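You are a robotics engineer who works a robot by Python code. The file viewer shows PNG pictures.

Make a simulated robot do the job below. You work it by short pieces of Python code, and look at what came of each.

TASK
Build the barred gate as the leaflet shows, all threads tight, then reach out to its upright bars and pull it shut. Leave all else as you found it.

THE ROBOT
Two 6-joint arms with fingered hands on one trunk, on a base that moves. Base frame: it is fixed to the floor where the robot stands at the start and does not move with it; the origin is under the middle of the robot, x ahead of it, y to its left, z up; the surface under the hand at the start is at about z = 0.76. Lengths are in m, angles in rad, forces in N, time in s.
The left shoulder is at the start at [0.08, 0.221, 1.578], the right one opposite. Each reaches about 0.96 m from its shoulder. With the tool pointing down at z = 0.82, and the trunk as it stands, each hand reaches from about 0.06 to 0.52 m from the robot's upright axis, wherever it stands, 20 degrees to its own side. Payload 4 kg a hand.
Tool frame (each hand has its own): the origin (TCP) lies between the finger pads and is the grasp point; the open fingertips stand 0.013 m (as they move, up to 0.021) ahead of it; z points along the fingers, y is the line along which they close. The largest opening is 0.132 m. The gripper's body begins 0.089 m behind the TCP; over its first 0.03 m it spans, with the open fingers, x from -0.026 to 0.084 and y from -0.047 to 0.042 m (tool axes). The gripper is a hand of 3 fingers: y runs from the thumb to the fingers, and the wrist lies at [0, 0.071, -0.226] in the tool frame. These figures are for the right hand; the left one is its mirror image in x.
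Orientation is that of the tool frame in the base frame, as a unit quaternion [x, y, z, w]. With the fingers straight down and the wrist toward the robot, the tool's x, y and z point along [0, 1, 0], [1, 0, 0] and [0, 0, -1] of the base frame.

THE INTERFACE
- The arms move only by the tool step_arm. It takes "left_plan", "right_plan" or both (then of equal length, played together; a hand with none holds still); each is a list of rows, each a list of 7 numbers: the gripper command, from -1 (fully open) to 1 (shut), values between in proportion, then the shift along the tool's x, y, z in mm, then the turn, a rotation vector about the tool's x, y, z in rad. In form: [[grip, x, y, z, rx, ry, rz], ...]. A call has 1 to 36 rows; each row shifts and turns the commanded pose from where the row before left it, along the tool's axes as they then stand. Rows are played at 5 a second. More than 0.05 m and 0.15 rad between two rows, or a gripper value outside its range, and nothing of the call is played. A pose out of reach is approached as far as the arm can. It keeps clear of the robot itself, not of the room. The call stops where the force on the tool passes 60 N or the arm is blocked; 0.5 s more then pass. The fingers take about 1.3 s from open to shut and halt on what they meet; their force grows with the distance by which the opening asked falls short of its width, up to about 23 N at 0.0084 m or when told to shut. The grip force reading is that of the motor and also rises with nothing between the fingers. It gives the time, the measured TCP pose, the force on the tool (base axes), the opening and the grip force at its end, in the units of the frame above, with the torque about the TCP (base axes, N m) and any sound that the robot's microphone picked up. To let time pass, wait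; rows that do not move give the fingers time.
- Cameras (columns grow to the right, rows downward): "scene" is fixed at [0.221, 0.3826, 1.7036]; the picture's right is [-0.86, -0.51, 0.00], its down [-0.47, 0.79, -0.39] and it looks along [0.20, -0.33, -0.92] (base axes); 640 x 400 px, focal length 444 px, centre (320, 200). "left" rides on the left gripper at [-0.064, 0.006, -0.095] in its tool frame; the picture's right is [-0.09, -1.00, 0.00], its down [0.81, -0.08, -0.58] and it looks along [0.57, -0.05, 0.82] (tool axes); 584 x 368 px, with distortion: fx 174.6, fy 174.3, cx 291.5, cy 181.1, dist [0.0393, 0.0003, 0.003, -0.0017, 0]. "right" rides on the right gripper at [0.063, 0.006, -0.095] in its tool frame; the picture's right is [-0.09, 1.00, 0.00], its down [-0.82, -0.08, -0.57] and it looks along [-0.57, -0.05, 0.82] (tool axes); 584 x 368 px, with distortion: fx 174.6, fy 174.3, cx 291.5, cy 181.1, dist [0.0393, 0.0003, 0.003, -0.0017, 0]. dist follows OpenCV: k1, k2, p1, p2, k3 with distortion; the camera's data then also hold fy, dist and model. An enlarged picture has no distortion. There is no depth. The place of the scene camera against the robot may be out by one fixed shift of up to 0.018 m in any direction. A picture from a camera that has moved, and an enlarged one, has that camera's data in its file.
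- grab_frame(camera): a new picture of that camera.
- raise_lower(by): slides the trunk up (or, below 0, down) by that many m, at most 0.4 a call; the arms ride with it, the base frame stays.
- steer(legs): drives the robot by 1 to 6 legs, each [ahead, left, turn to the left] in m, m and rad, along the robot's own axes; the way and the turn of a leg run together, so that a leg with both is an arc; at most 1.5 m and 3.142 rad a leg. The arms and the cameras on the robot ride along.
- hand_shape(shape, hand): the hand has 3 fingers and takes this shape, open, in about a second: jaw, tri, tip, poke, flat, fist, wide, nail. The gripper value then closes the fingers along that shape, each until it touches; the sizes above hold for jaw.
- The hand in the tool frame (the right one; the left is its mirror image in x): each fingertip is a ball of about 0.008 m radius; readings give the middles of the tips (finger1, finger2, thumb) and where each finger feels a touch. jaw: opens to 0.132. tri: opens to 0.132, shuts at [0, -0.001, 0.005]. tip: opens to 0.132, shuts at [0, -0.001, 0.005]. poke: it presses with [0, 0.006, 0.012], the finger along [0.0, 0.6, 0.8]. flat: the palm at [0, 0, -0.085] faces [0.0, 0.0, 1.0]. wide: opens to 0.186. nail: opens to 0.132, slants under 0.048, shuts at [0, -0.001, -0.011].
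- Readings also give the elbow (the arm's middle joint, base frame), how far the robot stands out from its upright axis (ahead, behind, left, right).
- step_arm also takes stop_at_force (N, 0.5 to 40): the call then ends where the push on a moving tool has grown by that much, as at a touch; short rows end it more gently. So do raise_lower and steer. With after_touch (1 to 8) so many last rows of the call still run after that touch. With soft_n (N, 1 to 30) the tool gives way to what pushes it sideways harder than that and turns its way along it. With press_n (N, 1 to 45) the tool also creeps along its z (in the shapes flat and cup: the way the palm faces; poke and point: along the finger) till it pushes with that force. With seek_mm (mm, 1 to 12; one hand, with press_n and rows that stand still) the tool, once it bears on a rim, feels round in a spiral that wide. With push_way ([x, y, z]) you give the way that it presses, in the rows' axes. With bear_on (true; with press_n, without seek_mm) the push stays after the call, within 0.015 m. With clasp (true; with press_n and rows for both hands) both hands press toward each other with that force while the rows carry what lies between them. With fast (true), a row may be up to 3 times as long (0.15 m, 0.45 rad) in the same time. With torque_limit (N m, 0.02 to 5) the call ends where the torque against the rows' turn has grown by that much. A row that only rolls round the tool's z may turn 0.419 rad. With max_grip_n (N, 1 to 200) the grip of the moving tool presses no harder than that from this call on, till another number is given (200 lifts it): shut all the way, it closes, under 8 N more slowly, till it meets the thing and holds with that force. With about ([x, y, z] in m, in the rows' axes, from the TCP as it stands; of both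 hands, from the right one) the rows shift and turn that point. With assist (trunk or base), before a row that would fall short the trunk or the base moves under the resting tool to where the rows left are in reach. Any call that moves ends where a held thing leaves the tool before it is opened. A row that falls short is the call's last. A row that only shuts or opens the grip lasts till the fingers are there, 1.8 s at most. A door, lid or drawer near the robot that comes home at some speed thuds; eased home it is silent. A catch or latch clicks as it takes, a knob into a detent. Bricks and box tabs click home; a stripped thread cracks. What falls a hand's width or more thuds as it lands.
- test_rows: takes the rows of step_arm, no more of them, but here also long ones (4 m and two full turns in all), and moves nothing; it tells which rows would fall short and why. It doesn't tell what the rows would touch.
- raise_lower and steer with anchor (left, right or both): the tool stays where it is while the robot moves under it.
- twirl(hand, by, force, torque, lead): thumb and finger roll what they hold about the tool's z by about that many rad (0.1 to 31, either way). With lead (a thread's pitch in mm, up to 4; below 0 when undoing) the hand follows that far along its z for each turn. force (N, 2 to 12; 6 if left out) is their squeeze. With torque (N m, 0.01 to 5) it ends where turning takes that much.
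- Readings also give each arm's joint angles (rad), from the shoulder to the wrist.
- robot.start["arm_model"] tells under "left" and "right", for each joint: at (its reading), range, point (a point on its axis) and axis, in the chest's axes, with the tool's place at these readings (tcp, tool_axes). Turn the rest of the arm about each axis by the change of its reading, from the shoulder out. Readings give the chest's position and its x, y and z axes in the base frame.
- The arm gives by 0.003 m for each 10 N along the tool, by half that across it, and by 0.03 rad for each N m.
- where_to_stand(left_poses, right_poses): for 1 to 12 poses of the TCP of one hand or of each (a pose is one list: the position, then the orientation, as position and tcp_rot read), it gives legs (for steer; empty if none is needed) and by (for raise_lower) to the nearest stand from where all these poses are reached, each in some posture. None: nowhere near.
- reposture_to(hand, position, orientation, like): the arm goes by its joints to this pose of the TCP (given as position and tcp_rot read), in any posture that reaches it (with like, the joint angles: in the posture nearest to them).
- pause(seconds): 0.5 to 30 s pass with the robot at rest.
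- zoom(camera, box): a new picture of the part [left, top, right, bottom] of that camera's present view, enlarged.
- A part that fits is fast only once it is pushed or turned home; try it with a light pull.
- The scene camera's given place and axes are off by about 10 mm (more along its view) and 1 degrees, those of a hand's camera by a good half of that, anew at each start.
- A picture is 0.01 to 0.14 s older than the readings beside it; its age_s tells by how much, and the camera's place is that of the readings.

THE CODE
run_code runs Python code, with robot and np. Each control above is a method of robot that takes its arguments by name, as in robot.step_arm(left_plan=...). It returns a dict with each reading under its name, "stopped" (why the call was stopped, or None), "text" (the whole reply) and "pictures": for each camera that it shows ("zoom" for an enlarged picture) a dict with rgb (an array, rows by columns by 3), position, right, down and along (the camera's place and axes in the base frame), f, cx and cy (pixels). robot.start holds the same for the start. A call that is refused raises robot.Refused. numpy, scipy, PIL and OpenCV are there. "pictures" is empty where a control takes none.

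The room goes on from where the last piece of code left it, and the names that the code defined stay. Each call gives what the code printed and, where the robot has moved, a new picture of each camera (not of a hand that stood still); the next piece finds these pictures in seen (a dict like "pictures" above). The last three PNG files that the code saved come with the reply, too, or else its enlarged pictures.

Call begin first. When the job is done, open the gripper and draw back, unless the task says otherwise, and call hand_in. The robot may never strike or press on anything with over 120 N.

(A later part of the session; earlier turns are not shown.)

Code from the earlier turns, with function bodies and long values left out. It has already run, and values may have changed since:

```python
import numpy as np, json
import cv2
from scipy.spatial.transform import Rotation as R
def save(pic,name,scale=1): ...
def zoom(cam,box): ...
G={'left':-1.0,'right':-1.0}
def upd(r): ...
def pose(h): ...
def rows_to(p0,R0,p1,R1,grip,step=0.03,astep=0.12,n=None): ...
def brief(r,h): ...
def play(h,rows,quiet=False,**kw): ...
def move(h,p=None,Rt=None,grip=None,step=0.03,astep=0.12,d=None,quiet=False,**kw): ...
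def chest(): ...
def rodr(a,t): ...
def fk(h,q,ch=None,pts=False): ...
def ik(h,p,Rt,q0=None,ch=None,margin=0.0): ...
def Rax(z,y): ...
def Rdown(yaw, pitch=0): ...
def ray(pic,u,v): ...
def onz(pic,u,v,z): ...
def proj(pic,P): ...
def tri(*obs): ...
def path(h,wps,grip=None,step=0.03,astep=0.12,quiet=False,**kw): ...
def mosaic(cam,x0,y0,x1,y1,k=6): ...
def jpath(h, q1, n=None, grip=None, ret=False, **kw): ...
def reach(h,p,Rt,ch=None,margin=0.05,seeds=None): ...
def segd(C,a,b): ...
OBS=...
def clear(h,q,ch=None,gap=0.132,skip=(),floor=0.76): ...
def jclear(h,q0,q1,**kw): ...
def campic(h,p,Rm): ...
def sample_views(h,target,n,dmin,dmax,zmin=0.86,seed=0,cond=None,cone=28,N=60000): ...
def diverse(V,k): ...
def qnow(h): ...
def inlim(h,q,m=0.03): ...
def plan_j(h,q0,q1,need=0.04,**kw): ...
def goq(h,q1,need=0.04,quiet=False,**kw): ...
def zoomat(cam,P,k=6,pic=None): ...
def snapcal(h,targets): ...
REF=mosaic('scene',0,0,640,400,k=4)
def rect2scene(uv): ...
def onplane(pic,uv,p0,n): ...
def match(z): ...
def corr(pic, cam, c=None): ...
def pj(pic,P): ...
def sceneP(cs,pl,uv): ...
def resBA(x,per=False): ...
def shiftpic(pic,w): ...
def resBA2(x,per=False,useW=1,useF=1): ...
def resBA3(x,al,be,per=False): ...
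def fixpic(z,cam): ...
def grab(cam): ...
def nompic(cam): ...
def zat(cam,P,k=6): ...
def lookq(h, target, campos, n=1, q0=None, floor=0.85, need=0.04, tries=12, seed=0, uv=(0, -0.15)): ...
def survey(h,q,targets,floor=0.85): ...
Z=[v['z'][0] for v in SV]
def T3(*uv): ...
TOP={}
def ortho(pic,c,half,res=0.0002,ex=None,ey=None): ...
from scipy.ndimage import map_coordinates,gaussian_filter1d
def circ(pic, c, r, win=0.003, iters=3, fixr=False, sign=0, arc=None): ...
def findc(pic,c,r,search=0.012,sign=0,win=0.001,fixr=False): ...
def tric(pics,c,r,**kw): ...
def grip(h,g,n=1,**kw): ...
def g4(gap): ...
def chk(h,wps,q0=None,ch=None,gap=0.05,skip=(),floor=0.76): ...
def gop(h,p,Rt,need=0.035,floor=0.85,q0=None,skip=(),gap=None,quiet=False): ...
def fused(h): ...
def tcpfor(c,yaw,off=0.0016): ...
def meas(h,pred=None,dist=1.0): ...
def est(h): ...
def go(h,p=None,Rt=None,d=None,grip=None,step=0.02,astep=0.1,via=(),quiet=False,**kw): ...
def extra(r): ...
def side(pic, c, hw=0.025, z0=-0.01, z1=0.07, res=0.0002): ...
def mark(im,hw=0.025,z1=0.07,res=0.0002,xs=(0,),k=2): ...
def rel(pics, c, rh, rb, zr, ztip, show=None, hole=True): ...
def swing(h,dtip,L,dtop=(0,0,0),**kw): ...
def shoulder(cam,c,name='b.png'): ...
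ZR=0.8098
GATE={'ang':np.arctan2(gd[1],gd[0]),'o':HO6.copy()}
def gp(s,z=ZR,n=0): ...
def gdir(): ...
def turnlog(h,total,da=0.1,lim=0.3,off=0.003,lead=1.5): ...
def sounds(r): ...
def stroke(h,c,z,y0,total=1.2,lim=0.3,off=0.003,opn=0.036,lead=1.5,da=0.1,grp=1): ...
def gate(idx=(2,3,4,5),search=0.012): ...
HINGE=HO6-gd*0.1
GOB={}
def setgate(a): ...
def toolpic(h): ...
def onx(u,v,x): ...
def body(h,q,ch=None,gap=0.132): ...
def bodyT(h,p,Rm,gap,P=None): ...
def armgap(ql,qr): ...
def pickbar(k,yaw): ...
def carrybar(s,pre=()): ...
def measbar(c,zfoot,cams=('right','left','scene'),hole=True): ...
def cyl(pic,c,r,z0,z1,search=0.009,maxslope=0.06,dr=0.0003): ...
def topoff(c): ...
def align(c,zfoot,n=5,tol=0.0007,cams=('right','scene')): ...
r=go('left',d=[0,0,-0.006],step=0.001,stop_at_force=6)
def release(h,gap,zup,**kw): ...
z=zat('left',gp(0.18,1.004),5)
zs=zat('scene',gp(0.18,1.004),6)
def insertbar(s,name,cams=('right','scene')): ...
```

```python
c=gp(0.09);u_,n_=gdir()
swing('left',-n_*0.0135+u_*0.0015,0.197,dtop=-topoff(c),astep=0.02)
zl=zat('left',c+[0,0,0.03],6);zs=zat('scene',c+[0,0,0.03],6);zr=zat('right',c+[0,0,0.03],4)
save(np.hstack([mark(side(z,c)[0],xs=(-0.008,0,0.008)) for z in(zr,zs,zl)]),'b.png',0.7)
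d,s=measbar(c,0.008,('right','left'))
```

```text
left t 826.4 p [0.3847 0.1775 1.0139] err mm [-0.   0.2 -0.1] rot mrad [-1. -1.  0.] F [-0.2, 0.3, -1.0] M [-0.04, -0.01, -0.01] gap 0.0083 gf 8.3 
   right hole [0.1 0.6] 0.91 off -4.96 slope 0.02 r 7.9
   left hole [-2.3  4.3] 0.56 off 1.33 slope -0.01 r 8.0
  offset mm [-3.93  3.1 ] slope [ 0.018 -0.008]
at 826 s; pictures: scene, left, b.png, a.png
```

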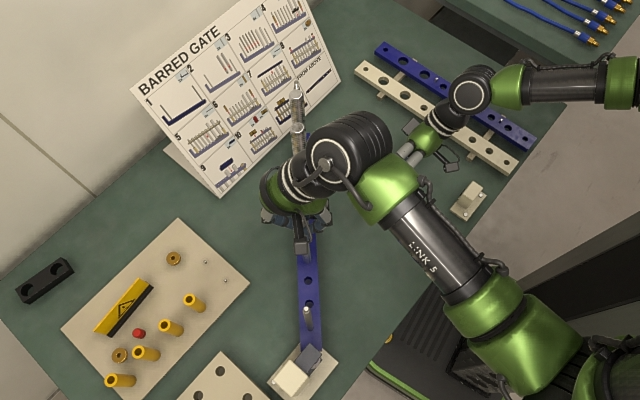

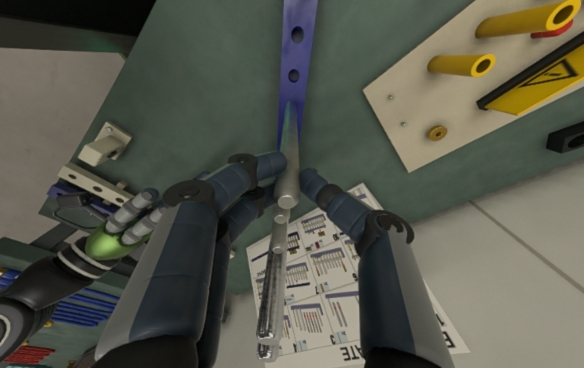

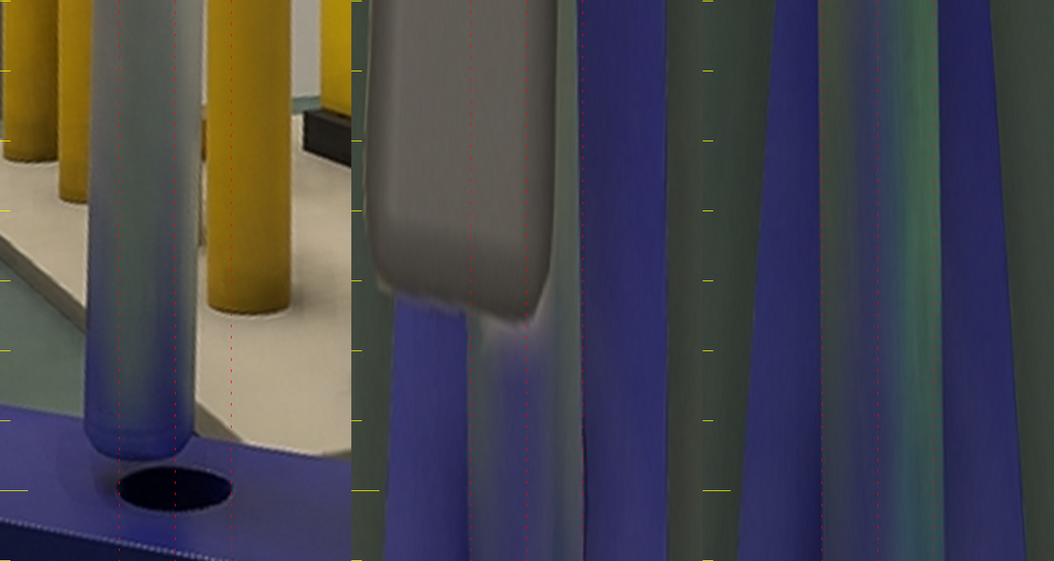

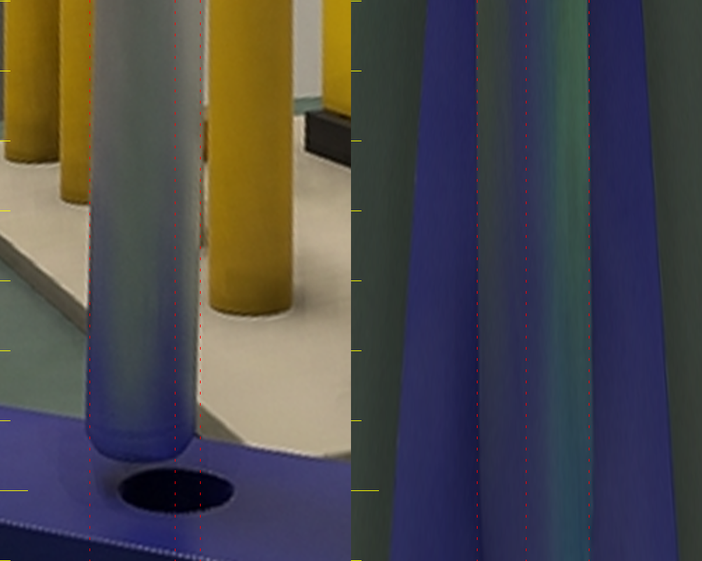

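```python
def railoff(pic,s0,s1,z=ZR,w=0.02,search=0.006):
    u_,n_=gdir();res=0.0001;a=np.arange(-round((w+search+0.002)/res),round((w+search+0.002)/res)+1)*res;ss=np.linspace(s0,s1,60)
    P=gp(0,z)+ss[:,None,None]*u_+a[None,:,None]*n_
    uv=pj(pic,P.reshape(-1,3)).reshape(60,len(a),2).astype(np.float32)
    im=cv2.remap(np.asarray(pic['rgb']),uv[...,0],uv[...,1],cv2.INTER_LINEAR).astype(np.float32)
    g=np.median(np.linalg.norm(gaussian_filter1d(np.sqrt(im+1),2,axis=1,order=1),axis=2),axis=0);n=(len(a)-1)//2
    o=np.arange(-int(search/res),int(search/res)+1);best=(0,0,0)
    for k in range(int((w-0.0006)/res),int((w+0.0006)/res)+1):
        sc=g[n+o-k]*g[n+o+k]
        if sc.max()>best[0]:best=(sc.max(),o[sc.argmax()]*res,k*res)
    return best[1],best[2]
def measbar(c,zfoot,cams=('right','left'),hole=True):
    A=[];b=[];ims=[];u_,n_=gdir();s=(c-GATE['o'])@u_;txt=''
    for k in cams:
        p=zat(k,c+[0,0,0.03],4 if k=='right' else 6);cc=c.copy()
        if k=='right':
            h=findc(p,c,0.00825,search=0.005,sign=1,fixr=True)
            if h[3]>0.5:cc=h[0]
        else:
            o,w=railoff(p,s-0.012,s+0.012);cc=c+o*n_
        m=cyl(p,cc,0.0079,zfoot+0.006,zfoot+0.06,search=0.007);o=m['mid']+m['slope']*(zfoot-m['zm'])
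        txt+=' | %s ref %s off %.1f slope %.3f'%(k,((cc-c)*1000).round(1)[:2],o*1000,m['slope'])
        A.append(m['ex'][:2]);b.append(o);ims.append(mark(side(p,cc)[0],xs=(m['mid']-m['r'],0,m['mid']+m['r'])))
    save(np.hstack(ims),'a.png',0.7)
    d=np.linalg.lstsq(np.array(A),np.array(b),rcond=None)[0];print(txt,'=>',(d*1000).round(1));return np.r_[d,0],None
go('left',d=[0,0,0.004],quiet=True)
r=grip('left',1,3,max_grip_n=200);print(r['left_finger_gap'],r['left_grasp_force'],r.get('left_touch'))
for i in range(3):
    d,_=measbar(c,0.011);upd(robot.pause(seconds=0.7))
```

```text
0.008 16.4 [[-0.0079, 0.008, 0.0036], [0.0058, 0.0047, 0.0048], [0.0001, -0.005, 0.0025]]
 | right ref [0.1 0.3] off -4.6 slope 0.016 | left ref [-0.3 -0.2] off -3.8 slope -0.010 => [-0.9  7.6]
 | right ref [0.1 0.4] off -3.4 slope 0.010 | left ref [-0.2 -0.2] off -3.1 slope -0.008 => [-0.4  5.9]
 | right ref [0.1 0.3] off -3.5 slope 0.010 | left ref [-0.2 -0.2] off -3.0 slope -0.008 => [-0.6  5.9]
at 830 s; pictures: scene, left, a.png
```

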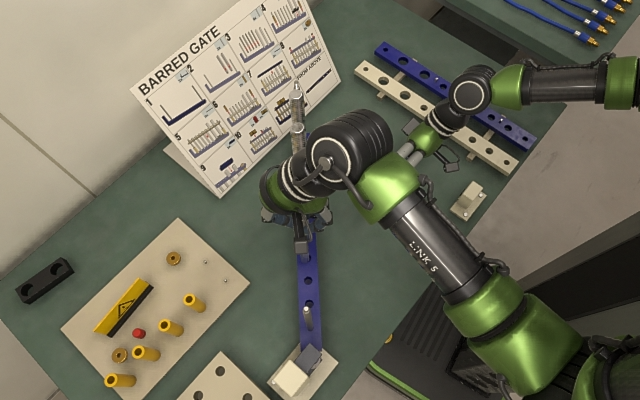

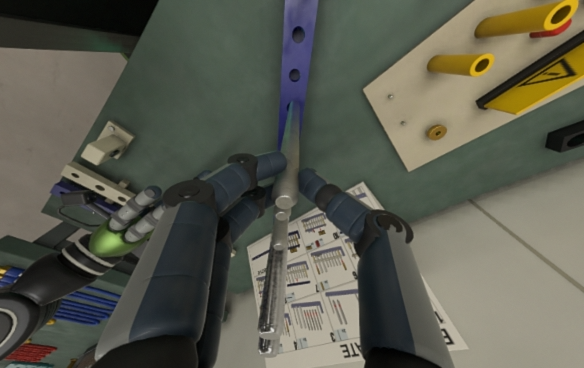

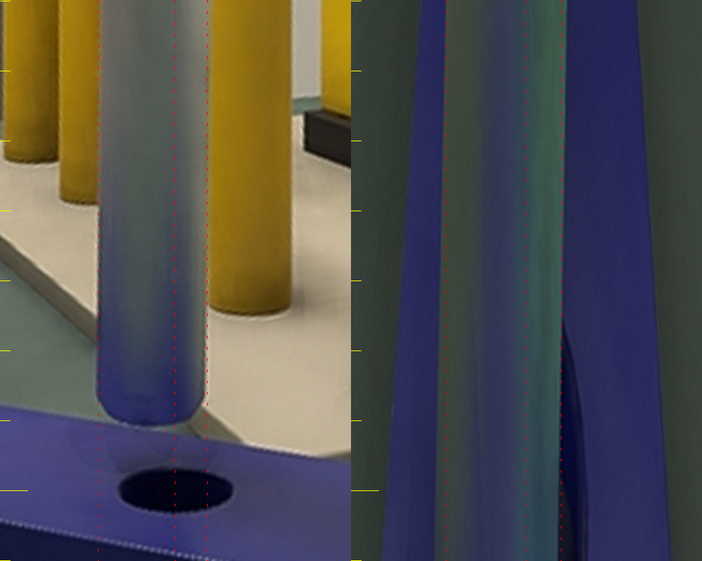

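```python
import inspect
_cyl=cyl
def cyl(pic,c,r,z0,z1,search=0.009,maxslope=0.06,dr=0.0003):
    near=np.linalg.norm((pic['position']-c)[:2])<0.12
    return _cyl(pic,c,r,z0,z1,search,maxslope,0.001 if near else dr)
def finishbar(s,name,cams=('right','left')):
    c=gp(s)
    for k in range(4):
        d=align(c,0.007,cams=cams,tol=0.0008);assert np.linalg.norm(d)<0.0015
        r=go('left',d=[0,0,-0.036],step=0.0025,stop_at_force=3);print(sounds(r))
        if est('left')[0][2]<1.0:break
        go('left',d=[0,0,0.007],step=0.004)
    else: raise RuntimeError('rim')
    r=go('left',d=[0,0,-0.006],step=0.001,stop_at_force=6);print(sounds(r))
    assert est('left')[0][2]<0.988
    release('left',0.028,1.06,quiet=True)
    GOB[name]=(s,1.0,0.008);setgate(GATE['ang'])
swing('left',-d,0.197,quiet=True,astep=0.02);go('left',d=[0,0,-0.004],quiet=True)
finishbar(0.09,'B4')
```

```text
| right ref [-0.1 -0.1] off -0.8 slope 0.000 | left ref [0.2 0.1] off -1.1 slope 0.004 => [0.1 1.8]
 | right ref [-0.1  0. ] off -0.7 slope 0.000 | left ref [0.1 0.1] off -1.2 slope 0.004 => [0.3 1.8]
 | right ref [-0.1 -0.1] off 0.5 slope -0.008 | left ref [-0.9 -0.6] off -0.3 slope -0.006 => [ 0.5 -0.1]
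left t 835.8 p [0.3853 0.1771 0.9844] err mm [ 0.9 -1.   6.2] rot mrad [ 0.  2. -1.] F [2.0, -1.4, 0.8] M [-0.04, 0.04, 0.02] gap 0.0078 gf 19.4 stopped in row 15 (left hand): the force on the tool changed by as much as was asked; the commanded pose now lies on the row's line, as far along as the tool got
['heard: snap']
left t 837.4 p [0.3855 0.1771 0.9841] err mm [0.3 0.1 5.6] rot mrad [-0.  1.  1.] F [-0.4, -1.2, 1.6] M [0.05, 0.03, 0.05] gap 0.0085 gf 23.3 stopped in row 6 (left hand): the force on the tool changed by as much as was asked; the commanded pose now lies on the row's line, as far along as the tool got
[]
[] []
at 841 s; pictures: scene, left, a.png
```

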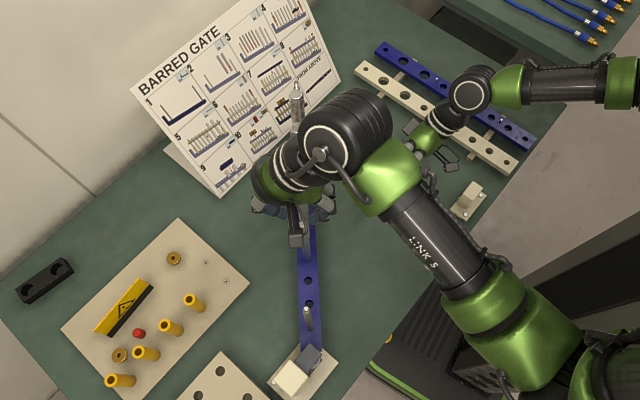

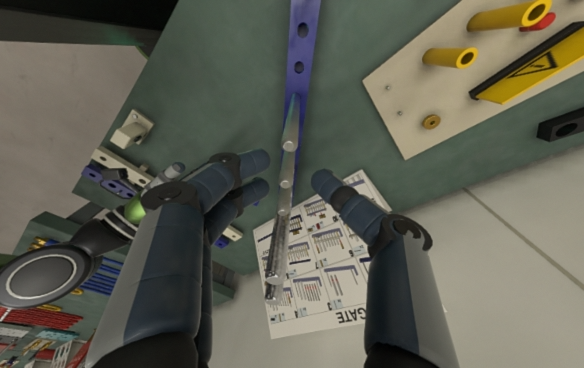

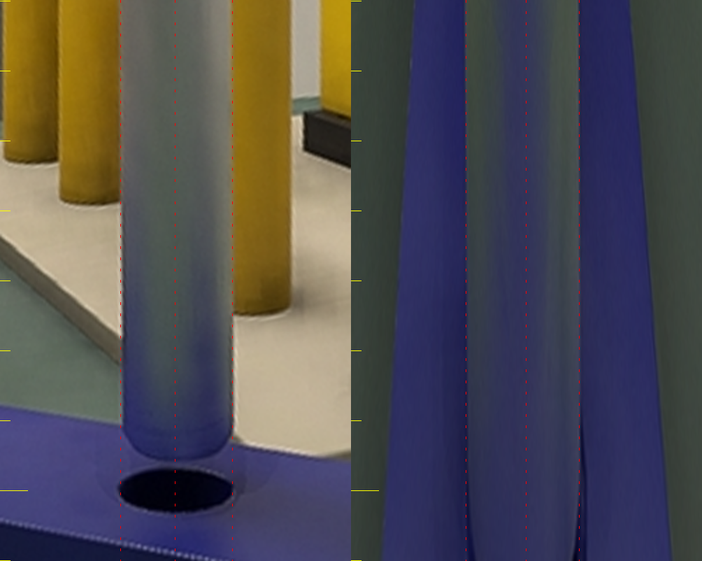

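```python
def pickbar(k,yaw):
    t=TOP[k].copy();t[2]=0.9826
    grip('left',g4(0.028))
    gop('left',tcpfor((t[0],t[1],1.04),yaw,0.003),Rdown(yaw),need=0.025,quiet=True)
    go('left',tcpfor((t[0],t[1],1.02),yaw,0.003),Rdown(yaw),quiet=True)
    z=zat('left',t,5);f=findc(z,t,0.0054,search=0.004,win=0.001);print('top',f[0]-t,f[1:])
    assert f[3]>0.6
    t=0.5*(t+f[0])
    go('left',tcpfor((t[0],t[1],1.0),yaw,0.003),Rdown(yaw),quiet=True)
    r=go('left',tcpfor((t[0],t[1],0.963),yaw,0.003),Rdown(yaw),step=0.01,stop_at_force=3);assert not r['stopped']
    r=grip('left',1,6,max_grip_n=200);print(r['left_mean force'],r['left_finger_gap'],r['left_grasp_force'],r.get('left_touch'))
    r=go('left',d=[0,0,0.075],step=0.008,stop_at_force=6);assert not r['stopped']
    del OBS[k]
pickbar('b3',-112)
gate((5,))
c=carrybar(0.045,[((0.41,0.37),-125)])
swing('left',-gdir()[1]*0.005,0.197,dtop=-topoff(c),quiet=True,astep=0.02)
d,_=measbar(c,0.026)
```

```text
top [ 0.0006 -0.0015  0.    ] (np.float64(0.005169781488400973), 9.019973853266454e-05, 1.0)
left t 848.7 p [0.425  0.5469 0.9629] err mm [ 0.3 -0.1 -0.1] rot mrad [ 3. -1. -0.] F [-0.3, -0.4, -0.2] M [0.02, -0.01, 0.0] gap 0.0291 gf 0.0 
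[-0.02, -0.01, 0.02] 0.0075 21.8 [[-0.0081, 0.0069, 0.0045], [0.0057, 0.0039, 0.0038], [-0.0003, -0.0042, 0.0027]]
left t 855.1 p [0.4256 0.5471 1.0376] err mm [ 0.6  0.2 -0.3] rot mrad [ 2. -1. -0.] F [0.5, 0.5, -0.5] M [0.02, -0.01, 0.01] gap 0.0075 gf 23.6 
gate -55.05 [0.33   0.2488 0.8098] n 1 res 3e-05
left t 860.4 p [0.3592 0.2135 1.0411] err mm [ 0.2 -0.8  3.1] rot mrad [-4. -2.  7.] F [0.2, 0.2, -0.1] M [0.01, -0.01, -0.03] gap 0.0071 gf 22.7 
 | right ref [-0.7  0.4] off -1.4 slope 0.010 | left ref [-0.6 -0.4] off -1.7 slope 0.000 => [-0.2  3.2]
at 862 s; pictures: scene, left, a.png
```

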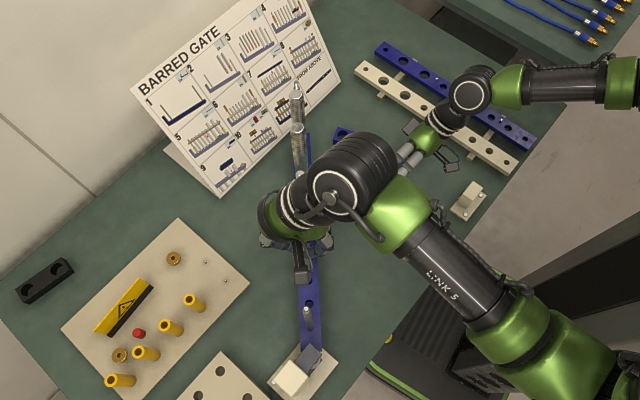

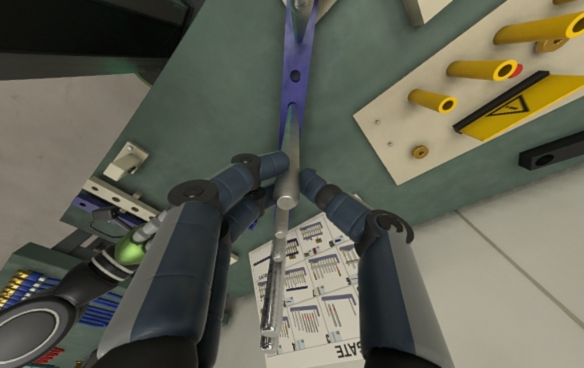

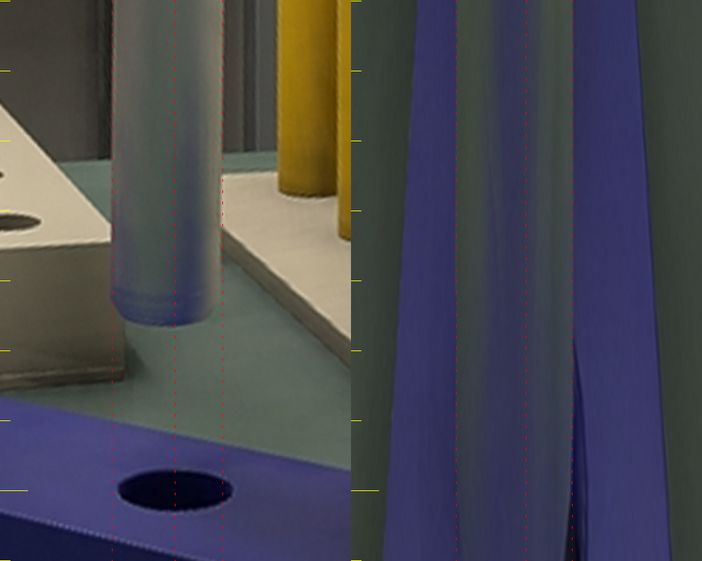

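```python
swing('left',-d,0.197,quiet=True,astep=0.02);go('left',d=[0,0,-0.019],step=0.004,quiet=True,stop_at_force=3)
finishbar(0.045,'B5')
pickbar('b4',-108)
def gate2(s0=0.0,s1=0.2):
    # gate angle from the rail's edges in the scene camera
    z=zat('scene',gp((s0+s1)/2),3.5);o,w=railoff(z,s0,s1,search=0.008);setgate(GATE['ang']+o/(0.1+(s0+s1)/2));print('gate',np.degrees(GATE['ang']).round(2),'moved mm',round(o*1000,1),w)
gate2(0.0,0.1)
c=gp(0.0);zc=1.038
r=go('left',tcpfor((*c[:2],zc),-125,0.004),Rdown(-125),via=[(np.array([0.41,0.37,zc]),Rdown(-120)),(gp(0.0,zc,0.07),Rdown(-125))],step=0.015)
r=go('left',tcpfor((*c[:2],zc-0.005),-125,0.004),Rdown(-125),step=0.005,quiet=True)
swing('left',Rdown(-125).apply([0,0.006,0]),0.197,dtop=-topoff(c),quiet=True,astep=0.02)
d,_=measbar(c,0.026)
```

```text
| right ref [-0.5  0.7] off -1.1 slope 0.006 | left ref [-0.5 -0.3] off -0.8 slope 0.000 => [-0.4  1.9]
 | right ref [-0.7  1. ] off -0.5 slope 0.000 | left ref [-0.2 -0.2] off 1.3 slope -0.008 => [-0.9 -0.9]
 | right ref [-0.7  1. ] off 0.1 slope 0.000 | left ref [-0.3 -0.2] off 0.9 slope -0.010 => [-0.4 -1.1]
 | right ref [-0.7  0.7] off -1.2 slope 0.006 | left ref [0.6 0.4] off 1.6 slope -0.010 => [-1.6 -0.6]
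 | right ref [-0.7  0.8] off -0.9 slope 0.004 | left ref [0.1 0.1] off 0.2 slope -0.004 => [-0.7  0.6]
left t 870.7 p [0.3595 0.2136 0.985 ] err mm [ 0.4 -0.4  7.9] rot mrad [-3.  2. -1.] F [-2.9, -2.3, 2.4] M [0.03, 0.01, 0.0] gap 0.0069 gf 23.0 stopped in row 14 (left hand): the force on the tool changed by as much as was asked; the commanded pose now lies on the row's line, as far along as the tool got
['heard: snap']
left t 872.2 p [0.3595 0.2135 0.985 ] err mm [-0.  -0.1  6. ] rot mrad [0. 0. 0.] F [-0.8, -0.4, 1.1] M [-0.03, -0.02, -0.04] gap 0.007 gf 23.2 stopped in row 5 (left hand): the force on the tool changed by as much as was asked; the commanded pose now lies on the row's line, as far along as the tool got
[]
[] []
top [ 0.0011 -0.0012  0.    ] (np.float64(0.005152220183858896), 0.00012065482207268812, 1.0)
left t 884.5 p [0.433  0.6018 0.9638] err mm [-0.1  0.8  0.8] rot mrad [ 0. -0. -1.] F [0.4, 0.5, -0.5] M [-0.05, -0.01, 0.0] gap 0.0274 gf 0.1 
[-0.14, 0.13, -0.11] 0.0064 23.5 [[-0.0076, 0.0067, 0.0053], [0.0078, 0.0072, 0.0052], [0.0004, -0.0052, 0.0025]]
left t 890.0 p [0.4331 0.6013 1.0386] err mm [ 0.1 -0.5 -0.2] rot mrad [-0.  1.  5.] F [-0.1, -0.3, -1.1] M [0.01, -0.01, 0.01] gap 0.0066 gf 23.0 
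gate -54.9 moved mm 0.4 0.0199
left t 896.4 p [0.3323 0.2527 1.0387] err mm [-0.2  0.4  0.7] rot mrad [-4. -6.  1.] F [-0.3, 0.0, -0.5] M [-0.01, 0.0, -0.03] gap 0.0066 gf 22.5 
 | right ref [0.1 1.5] off 3.6 slope -0.016 | left ref [-1.2 -0.9] off 4.9 slope 0.048 => [ 1.6 -7.1]
at 898 s; pictures: scene, left, a.png
```

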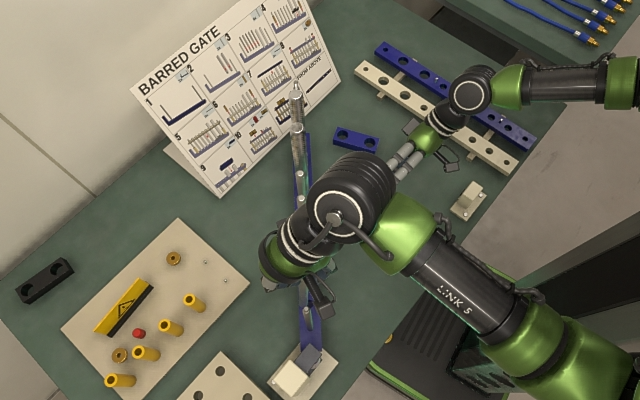

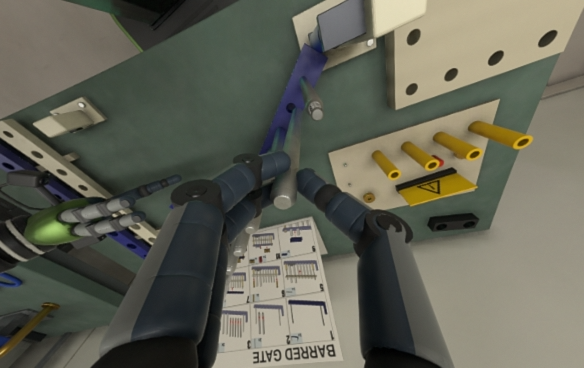

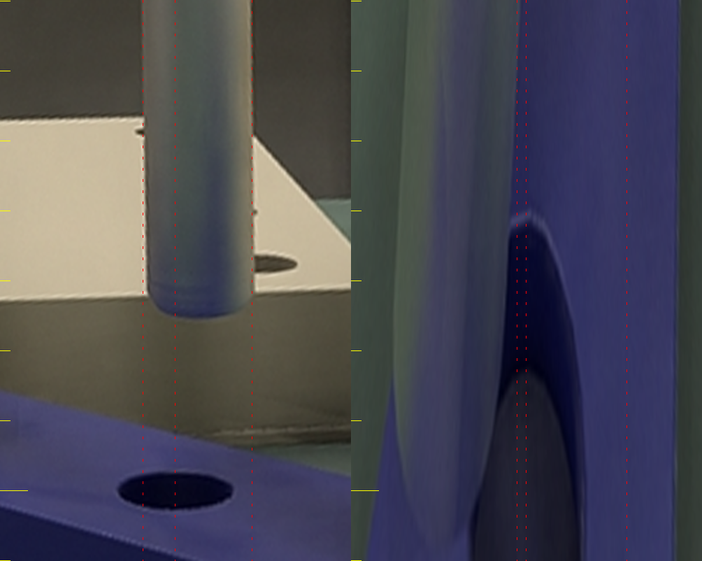

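```python
swing('left',-np.array([0.0063,0.0089,0]),0.197,dtop=-topoff(c),astep=0.02)
d,_=measbar(c,0.026)
```

```text
left t 899.1 p [0.3324 0.2522 1.0329] err mm [-0.1 -0.   0.1] rot mrad [-1. -0. -0.] F [0.4, -0.2, -1.3] M [0.01, 0.01, 0.0] gap 0.0066 gf 22.5 
 | right ref [-0.1  1.3] off 0.2 slope 0.000 | left ref [0.4 0.3] off 1.9 slope -0.006 => [-0.4 -2.1]
at 899 s; pictures: scene, left, a.png
```

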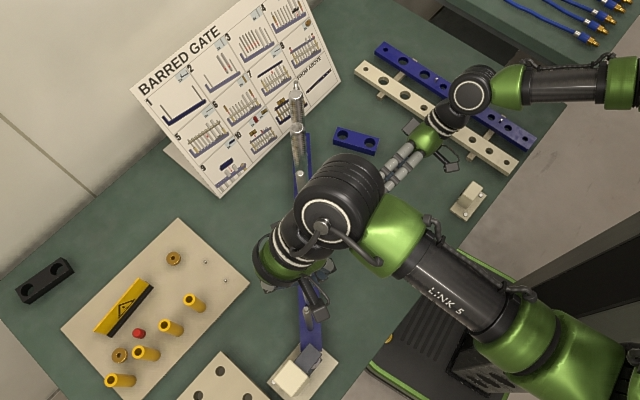

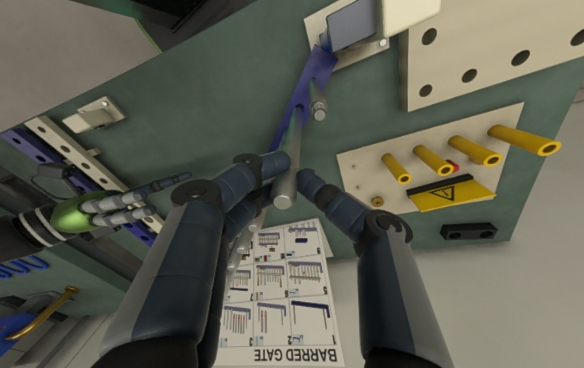

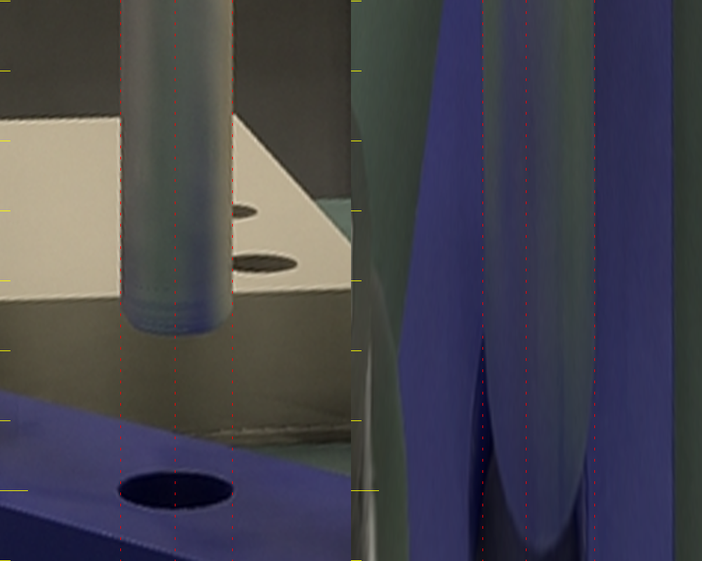

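```python
swing('left',-d,0.197,quiet=True,astep=0.02);go('left',d=[0,0,-0.018],step=0.004,quiet=True,stop_at_force=3)
finishbar(0.0,'B6')
```

```text
| right ref [0.  1.5] off -0.1 slope 0.000 | left ref [-0.6 -0.4] off -0.5 slope 0.004 => [0.1 0.6]
left t 904.8 p [0.3316 0.2522 0.9854] err mm [-0.6  0.2  7.1] rot mrad [ 1.  0. -0.] F [-2.1, -1.0, 0.1] M [0.0, -0.01, 0.01] gap 0.0066 gf 23.2 stopped in row 15 (left hand): the force on the tool changed by as much as was asked; the commanded pose now lies on the row's line, as far along as the tool got
['heard: snap']
left t 906.2 p [0.3316 0.2522 0.9854] err mm [0.  0.  5.9] rot mrad [ 0. -2.  0.] F [-1.5, 0.5, 1.5] M [-0.03, 0.02, -0.03] gap 0.0066 gf 22.8 stopped in row 4 (left hand): the force on the tool changed by as much as was asked; the commanded pose now lies on the row's line, as far along as the tool got
[]
[] []
at 910 s; pictures: scene, left, a.png
```

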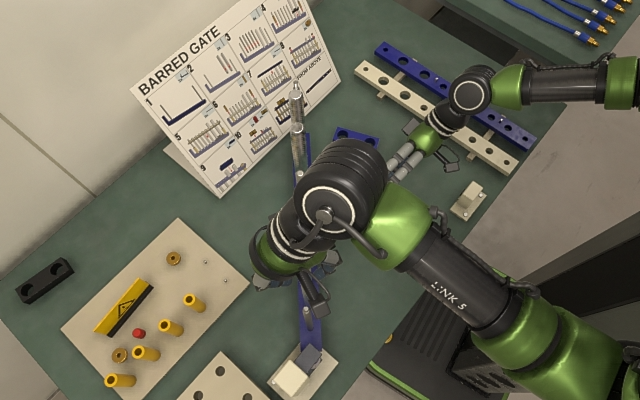

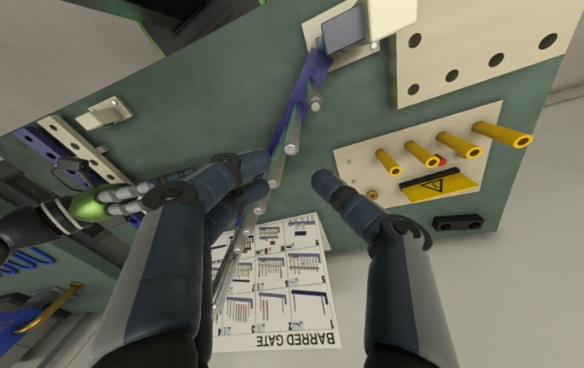

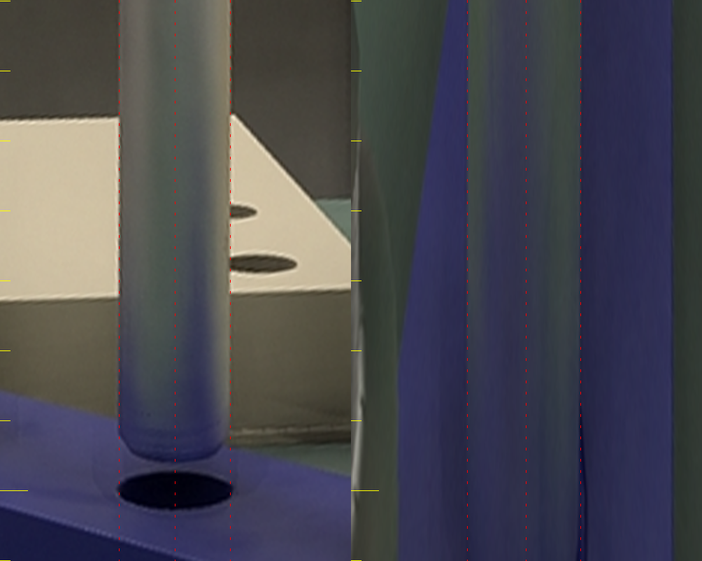

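```python
sc=nompic('scene')
SPpx=[(189.3,299.6),(164.3,325),(138.3,352.3),(111,380)]
SP0=[onz(sc,u,v,0.85) for u,v in SPpx];NT0=[onz(sc,172.7,258,0.78),onz(sc,118.7,355.3,0.78)];CAP0=onz(sc,137.3,333,0.785)
BK0=[onz(sc,56.3,269,0.78),onz(sc,27,289.7,0.78)];SG0=onz(sc,116,305,0.83)
print(np.array(SP0+NT0+[CAP0,SG0]+BK0))
TG=[(p,6) for p in SP0+NT0+[CAP0]]+[(SG0-[0,0,0.03],3),((BK0[0]+BK0[1])/2,5)]
go('left',d=[0,0,0.03],quiet=True)
TV=[]
for tg_,cpos in [((0.58,0.45,0.8),(0.44,0.42,1.05)),((0.6,0.45,0.8),(0.62,0.50,1.05))]:
    q1=lookq('left',tg_,np.array(cpos),floor=0.87,need=0.03,uv=(0,-0.3),tries=20);print(q1)
    if q1 is not None: TV.append(survey('left',q1,TG,floor=0.87))
```

```text
[[0.516  0.3624 0.85  ]
 [0.5261 0.4215 0.85  ]
 [0.5352 0.4814 0.85  ]
 [0.5453 0.5403 0.85  ]
 [0.623  0.3128 0.78  ]
 [0.5897 0.5151 0.78  ]
 [0.5845 0.4648 0.785 ]
 [0.6337 0.4419 0.83  ]
 [0.8116 0.4555 0.78  ]
 [0.8313 0.5173 0.78  ]]
[ 0.2216 -0.0411  0.      1.5808 -0.8859 -0.8688 -1.9811]
left t 914.6 p [0.5188 0.4135 0.9656] q [ 0.947 -0.27   0.069 -0.159] F [-0.1, 0.2, 0.3] M [-0.05, 0.0, 0.02] gap 0.0285 gf 0.0  
[ 0.3227  0.6942  0.      0.575  -0.3502 -0.8387 -2.8151]
left t 918.6 p [0.6307 0.4562 0.9466] q [ 0.86  -0.492 -0.129  0.041] F [-0.6, 0.0, 0.0] M [0.01, 0.01, -0.04] gap 0.0285 gf 0.0
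at 919 s; pictures: scene, left, 947_zoom.png, 948_zoom.png, 949_zoom.png
```

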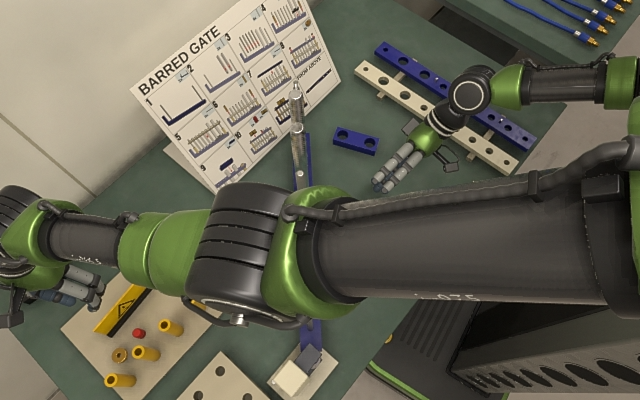

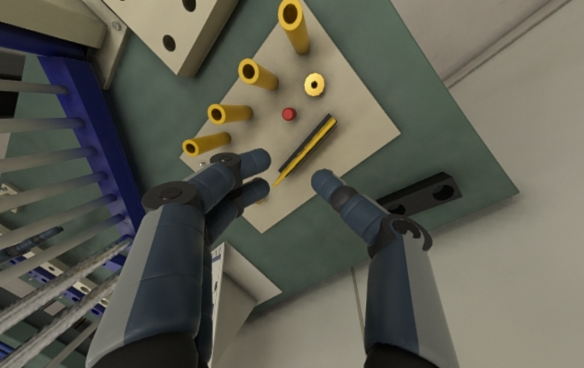

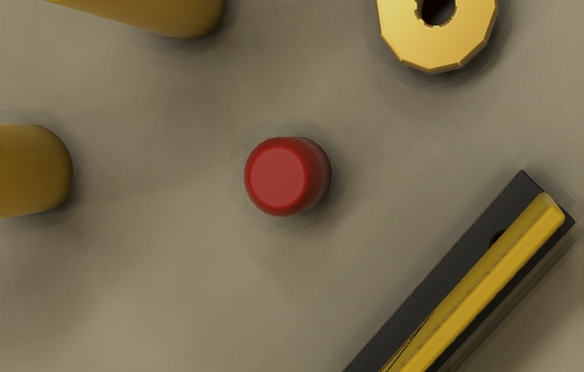

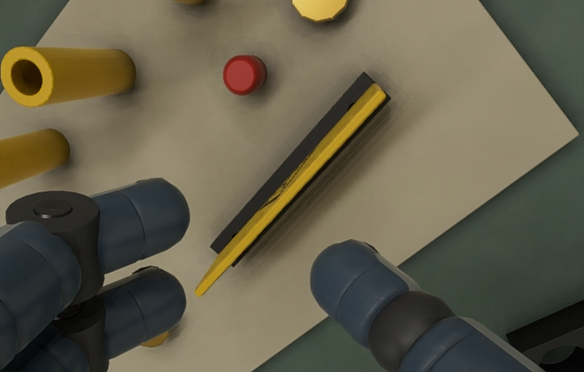

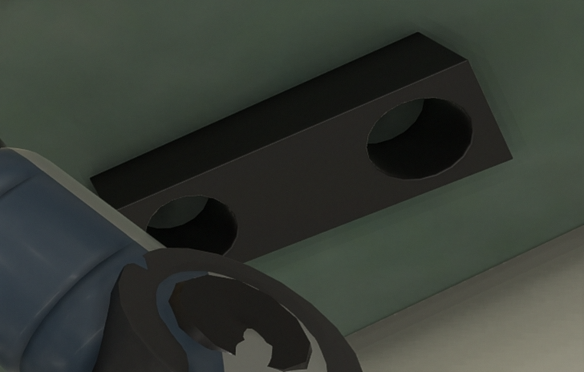

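```python
RP=dict(nompic('scene'));RP.update(rgb=REF,f=444*4,cx=320*4,cy=200*4,cam='scene')
SP=[]
for i in range(4):
    c,e,rs,obs=tric([RP]+[v['z'][i] for v in TV],SP0[i],0.0066,search=0.008,sign=1);o=findc(TV[0]['z'][i],c,0.011,search=0.002,win=0.0015)
    print('spacer',c,e,np.array(rs),'OD',o[1]*2000);SP.append(c)
NT=[]
for i in range(2):
    c,e,rs,obs=tric([RP]+[v['z'][4+i] for v in TV],NT0[i],0.004,search=0.006,sign=1);print('nut',c,e,np.array(rs));NT.append(c)
save(np.vstack([np.hstack([ortho(p,c,0.02) for c,p in zip(SP+NT+[CAP0],[RP]*7 if v is None else v['z'])]) for v in [None]+TV]),'a.png')
save(np.hstack([TV[0]['z'][7]['rgb'],TV[0]['z'][8]['rgb']]),'b.png',1.3)
```

```text
spacer [0.5156 0.3621 0.8538] [0.0002, 0.0007, 0.0005] [12.9  12.99 12.95] OD 21.811391291580406
spacer [0.5252 0.4212 0.8537] [0.0002, 0.0006, 0.0005] [12.89 13.05 12.98] OD 21.86837214898451
spacer [0.5347 0.4804 0.8536] [0.0001, 0.0005, 0.0004] [12.9  13.05 13.03] OD 22.023670312821807
spacer [0.5443 0.5397 0.8538] [0.0001, 0.0003, 0.0004] [12.92 13.05 13.08] OD 22.14135170078224
nut [0.6237 0.3114 0.7847] [0.0029, 0.0023, 0.0015] [8.47 7.13 8.14]
nut [0.5892 0.5145 0.7819] [0.0003, 0.0002, 0.0002] [8.52 8.62 7.59]
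at 919 s; pictures: a.png, b.png
```

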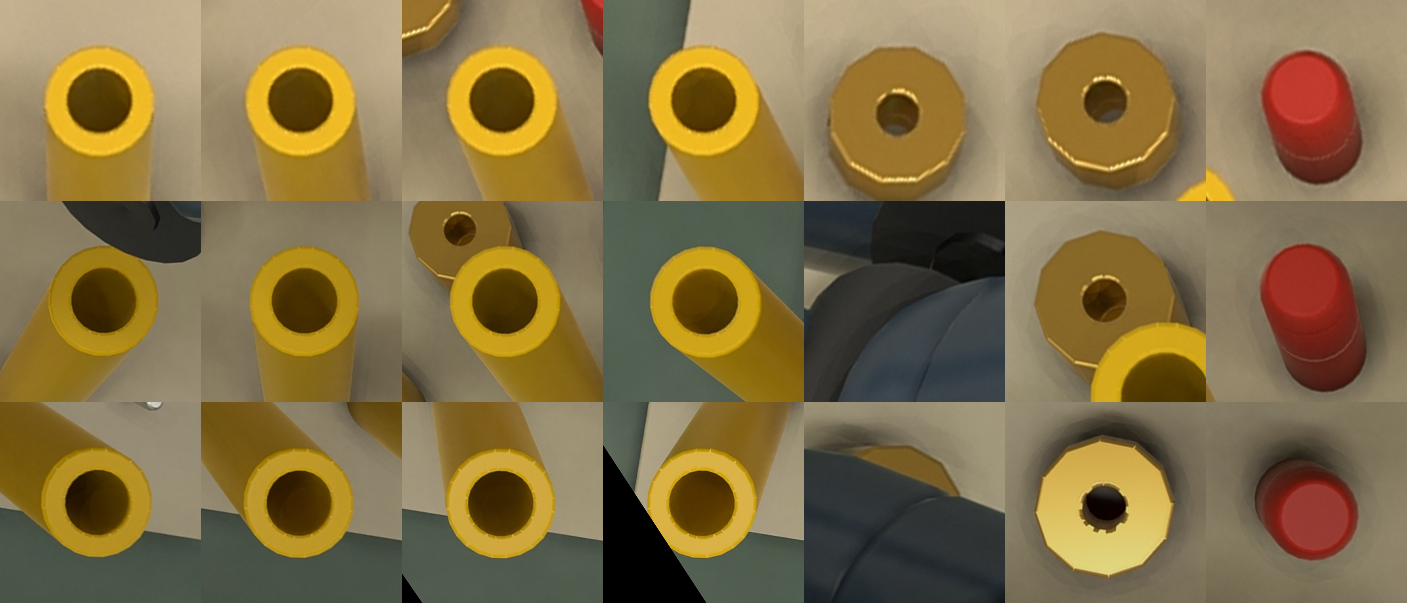

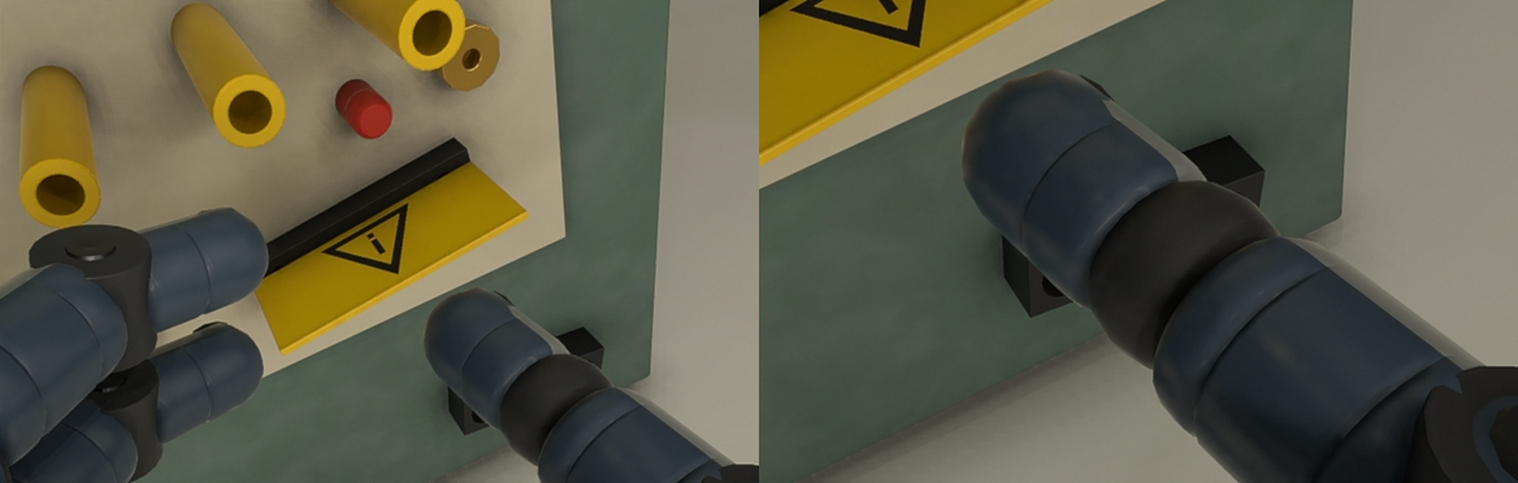

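```python
z1=Z[1];f1=lambda u,v:(z1,u/1.5,v/1.5-372);fs=lambda u,v:(sc,u/3,v/3)
for a,b in[((870,1080),(187,722)),((922,1135),(190,665)),((876,1188),(250,676)),((821,1137),(246,734)),((929,1030),(140,711)),((965,1063),(143,668))]:print(tri(fs(*a),f1(*b)))
print(HINGE)
zr=zat('right',gp(-0.07,0.88),2.5);save(np.rot90(zr['rgb']),'a.png',2)
# table and tray heights
t0=TV[1]['pic']
print('tray',tri((sc,181/3,987/3),(t0,400,132)),'table',tri((sc,88/3,913/3),(TV[1]['z'][8],418,32)),'block top',tri((sc,70/3,904/3),(TV[1]['z'][8],468,60)),tri((sc,45/3,868/3),(TV[1]['z'][8],512,158)))
save(ortho(RP,np.array([0.82,0.486,0.778]),0.065),'b.png')
```

```text
(array([0.2951, 0.3541, 0.9289]), [0.0001, 0.0001])
(array([0.2588, 0.3615, 0.9328]), [0.0017, 0.0017])
(array([0.2639, 0.3963, 0.9276]), [0.0006, 0.0006])
(array([0.3013, 0.391 , 0.9254]), [0.0005, 0.0005])
(array([0.2845, 0.3151, 0.9104]), [0.0013, 0.0013])
(array([0.2577, 0.3202, 0.9128]), [0.0002, 0.0002])
[0.2727 0.3308 0.8098]
tray (array([0.7242, 0.5406, 0.7701]), [0.0008, 0.0008]) table (array([0.8236, 0.541 , 0.7529]), [0.0003, 0.0003]) block top (array([0.8307, 0.5415, 0.7662]), [0.0015, 0.0015]) (array([0.8441, 0.5278, 0.7928]), [0.0009, 0.0009])
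at 919 s; pictures: a.png, b.png
```

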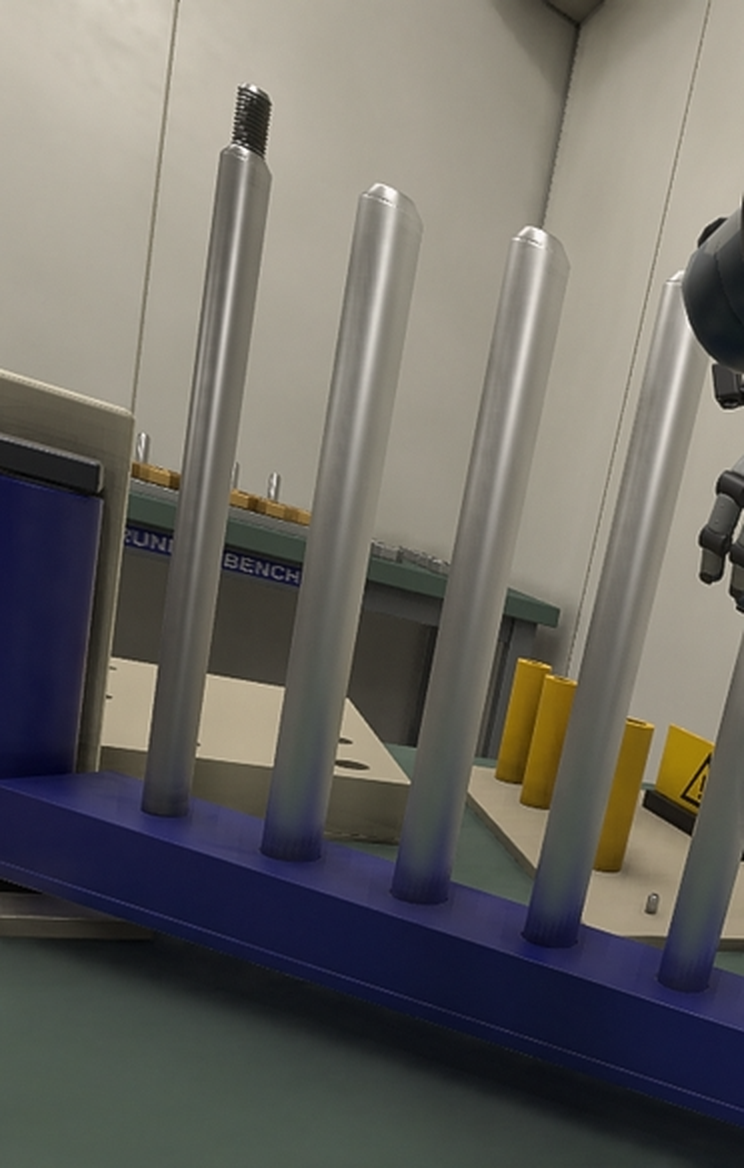

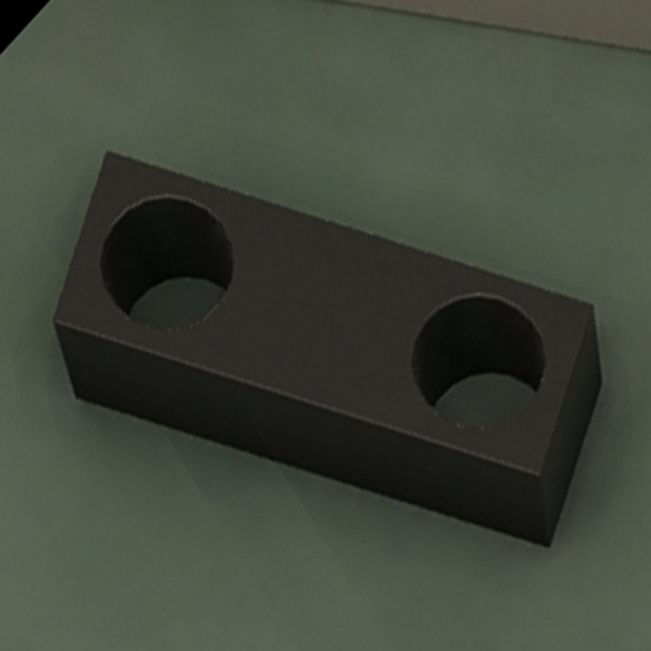

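```python
OBS['post']=((0.280,0.376,0.76),(0.280,0.376,0.915),0.026)
OBS['barrel']=((0.2727,0.3308,0.78),(0.2727,0.3308,0.9),0.018)
OBS['bracket']=((0.2715,0.325,0.903),(0.277,0.355,0.903),0.016)
for i,p in enumerate(SP):OBS['sp%d'%i]=((p[0],p[1],0.77),(p[0],p[1],0.848),0.011)
for i,zz in enumerate((0.775,0.795,0.815)):OBS['sign%d'%i]=((0.628,0.385,zz),(0.645,0.50,zz),0.01)
def setgate(a):
    GATE['ang']=a;GATE['o']=HINGE+0.1*np.array([np.cos(a),np.sin(a),0])
    for k,(s,zt,r_) in GOB.items():OBS[k]=(gp(s),gp(s,zt),r_)
    OBS['rail']=(gp(-0.08,0.79),gp(0.37,0.79),0.026)
GOB['farrod']=(0.355,1.017,0.006);GOB['nearrod']=(-0.045,1.017,0.006);setgate(GATE['ang'])
def Rt_(yaw,tilt=0,pitch=0): return Rdown(yaw,pitch)*R.from_euler('y',tilt,degrees=True)
def handclear(h,p,Rt,gap,skip=(),floor=0.76):
    C,r=bodyT(h,np.array(p),Rt.as_matrix(),gap);best=((C[:,2]-r).min()-floor,'table')
    for k,(a,b,rr) in OBS.items():
        if k in skip:continue
        d=(segd(C,a,b)-r-rr).min()
        if d<best[0]:best=(d,k)
    return round(float(best[0]),4),best[1]
def reach(h,p,Rt,ch=None,margin=0.05):
    s=1 if h=='left' else -1;best=None;cp,cR=ch if ch is not None else chest()
    pc=cR.T@(np.array(p)-cp);hd=np.arctan2(pc[1]-s*0.22,pc[0]-0.08)
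    for q6 in (-2,2,0):
        q,e=ik(h,np.array(p),Rt,[hd*s,0.2,0,1.5,0,-1.3,q6],ch,margin)
        if q[5]>-0.15:e+=0.5
        if best is None or e<best[1]:best=(q,e)
        if e<1e-4:return q,e
    return best
for name,s in(('near',-0.045),('far',0.355)):
    for tilt in(35,50,70,90,-70,-90):
        out=[]
        for yaw in range(-180,180,10):
            Rr_=Rt_(yaw,tilt);cl=min(handclear('left',gp(s,z),Rr_,0.028) for z in(0.885,0.91,0.94,0.98,1.02))
            if cl[0]<0.002:continue
            e=max(reach('left',gp(s,z),Rr_)[1] for z in(0.885,1.105))
            out.append('%d:%.0f%s'%(yaw,cl[0]*1000,'*' if e<1e-3 else ''))
        print(name,tilt,' '.join(out))
```

```text
near 35 -140:8 -130:8 -120:6
near 50 
near 70 
near 90 
near -70 
near -90 
far 35 -50:5 -40:8 -30:8 -20:8 -10:8 0:8 10:8 20:8 30:8 40:8 50:8 60:5 90:5 100:4
far 50 -50:8 -40:8 -30:8 -20:8 -10:8 0:8 10:8 20:8 30:8
far 70 -60:4 -50:8 -40:8 -30:8 -20:8 -10:8 0:8 10:6
far 90 -60:5 -50:8 -40:8 -30:8 -20:8 -10:8
far -70 -180:8 -170:8 -160:8 140:7 150:8 160:8 170:8
far -90 -180:8 -170:8 130:5 140:8 150:8 160:8 170:8
at 919 s; pictures: none, as the robot has not moved
```

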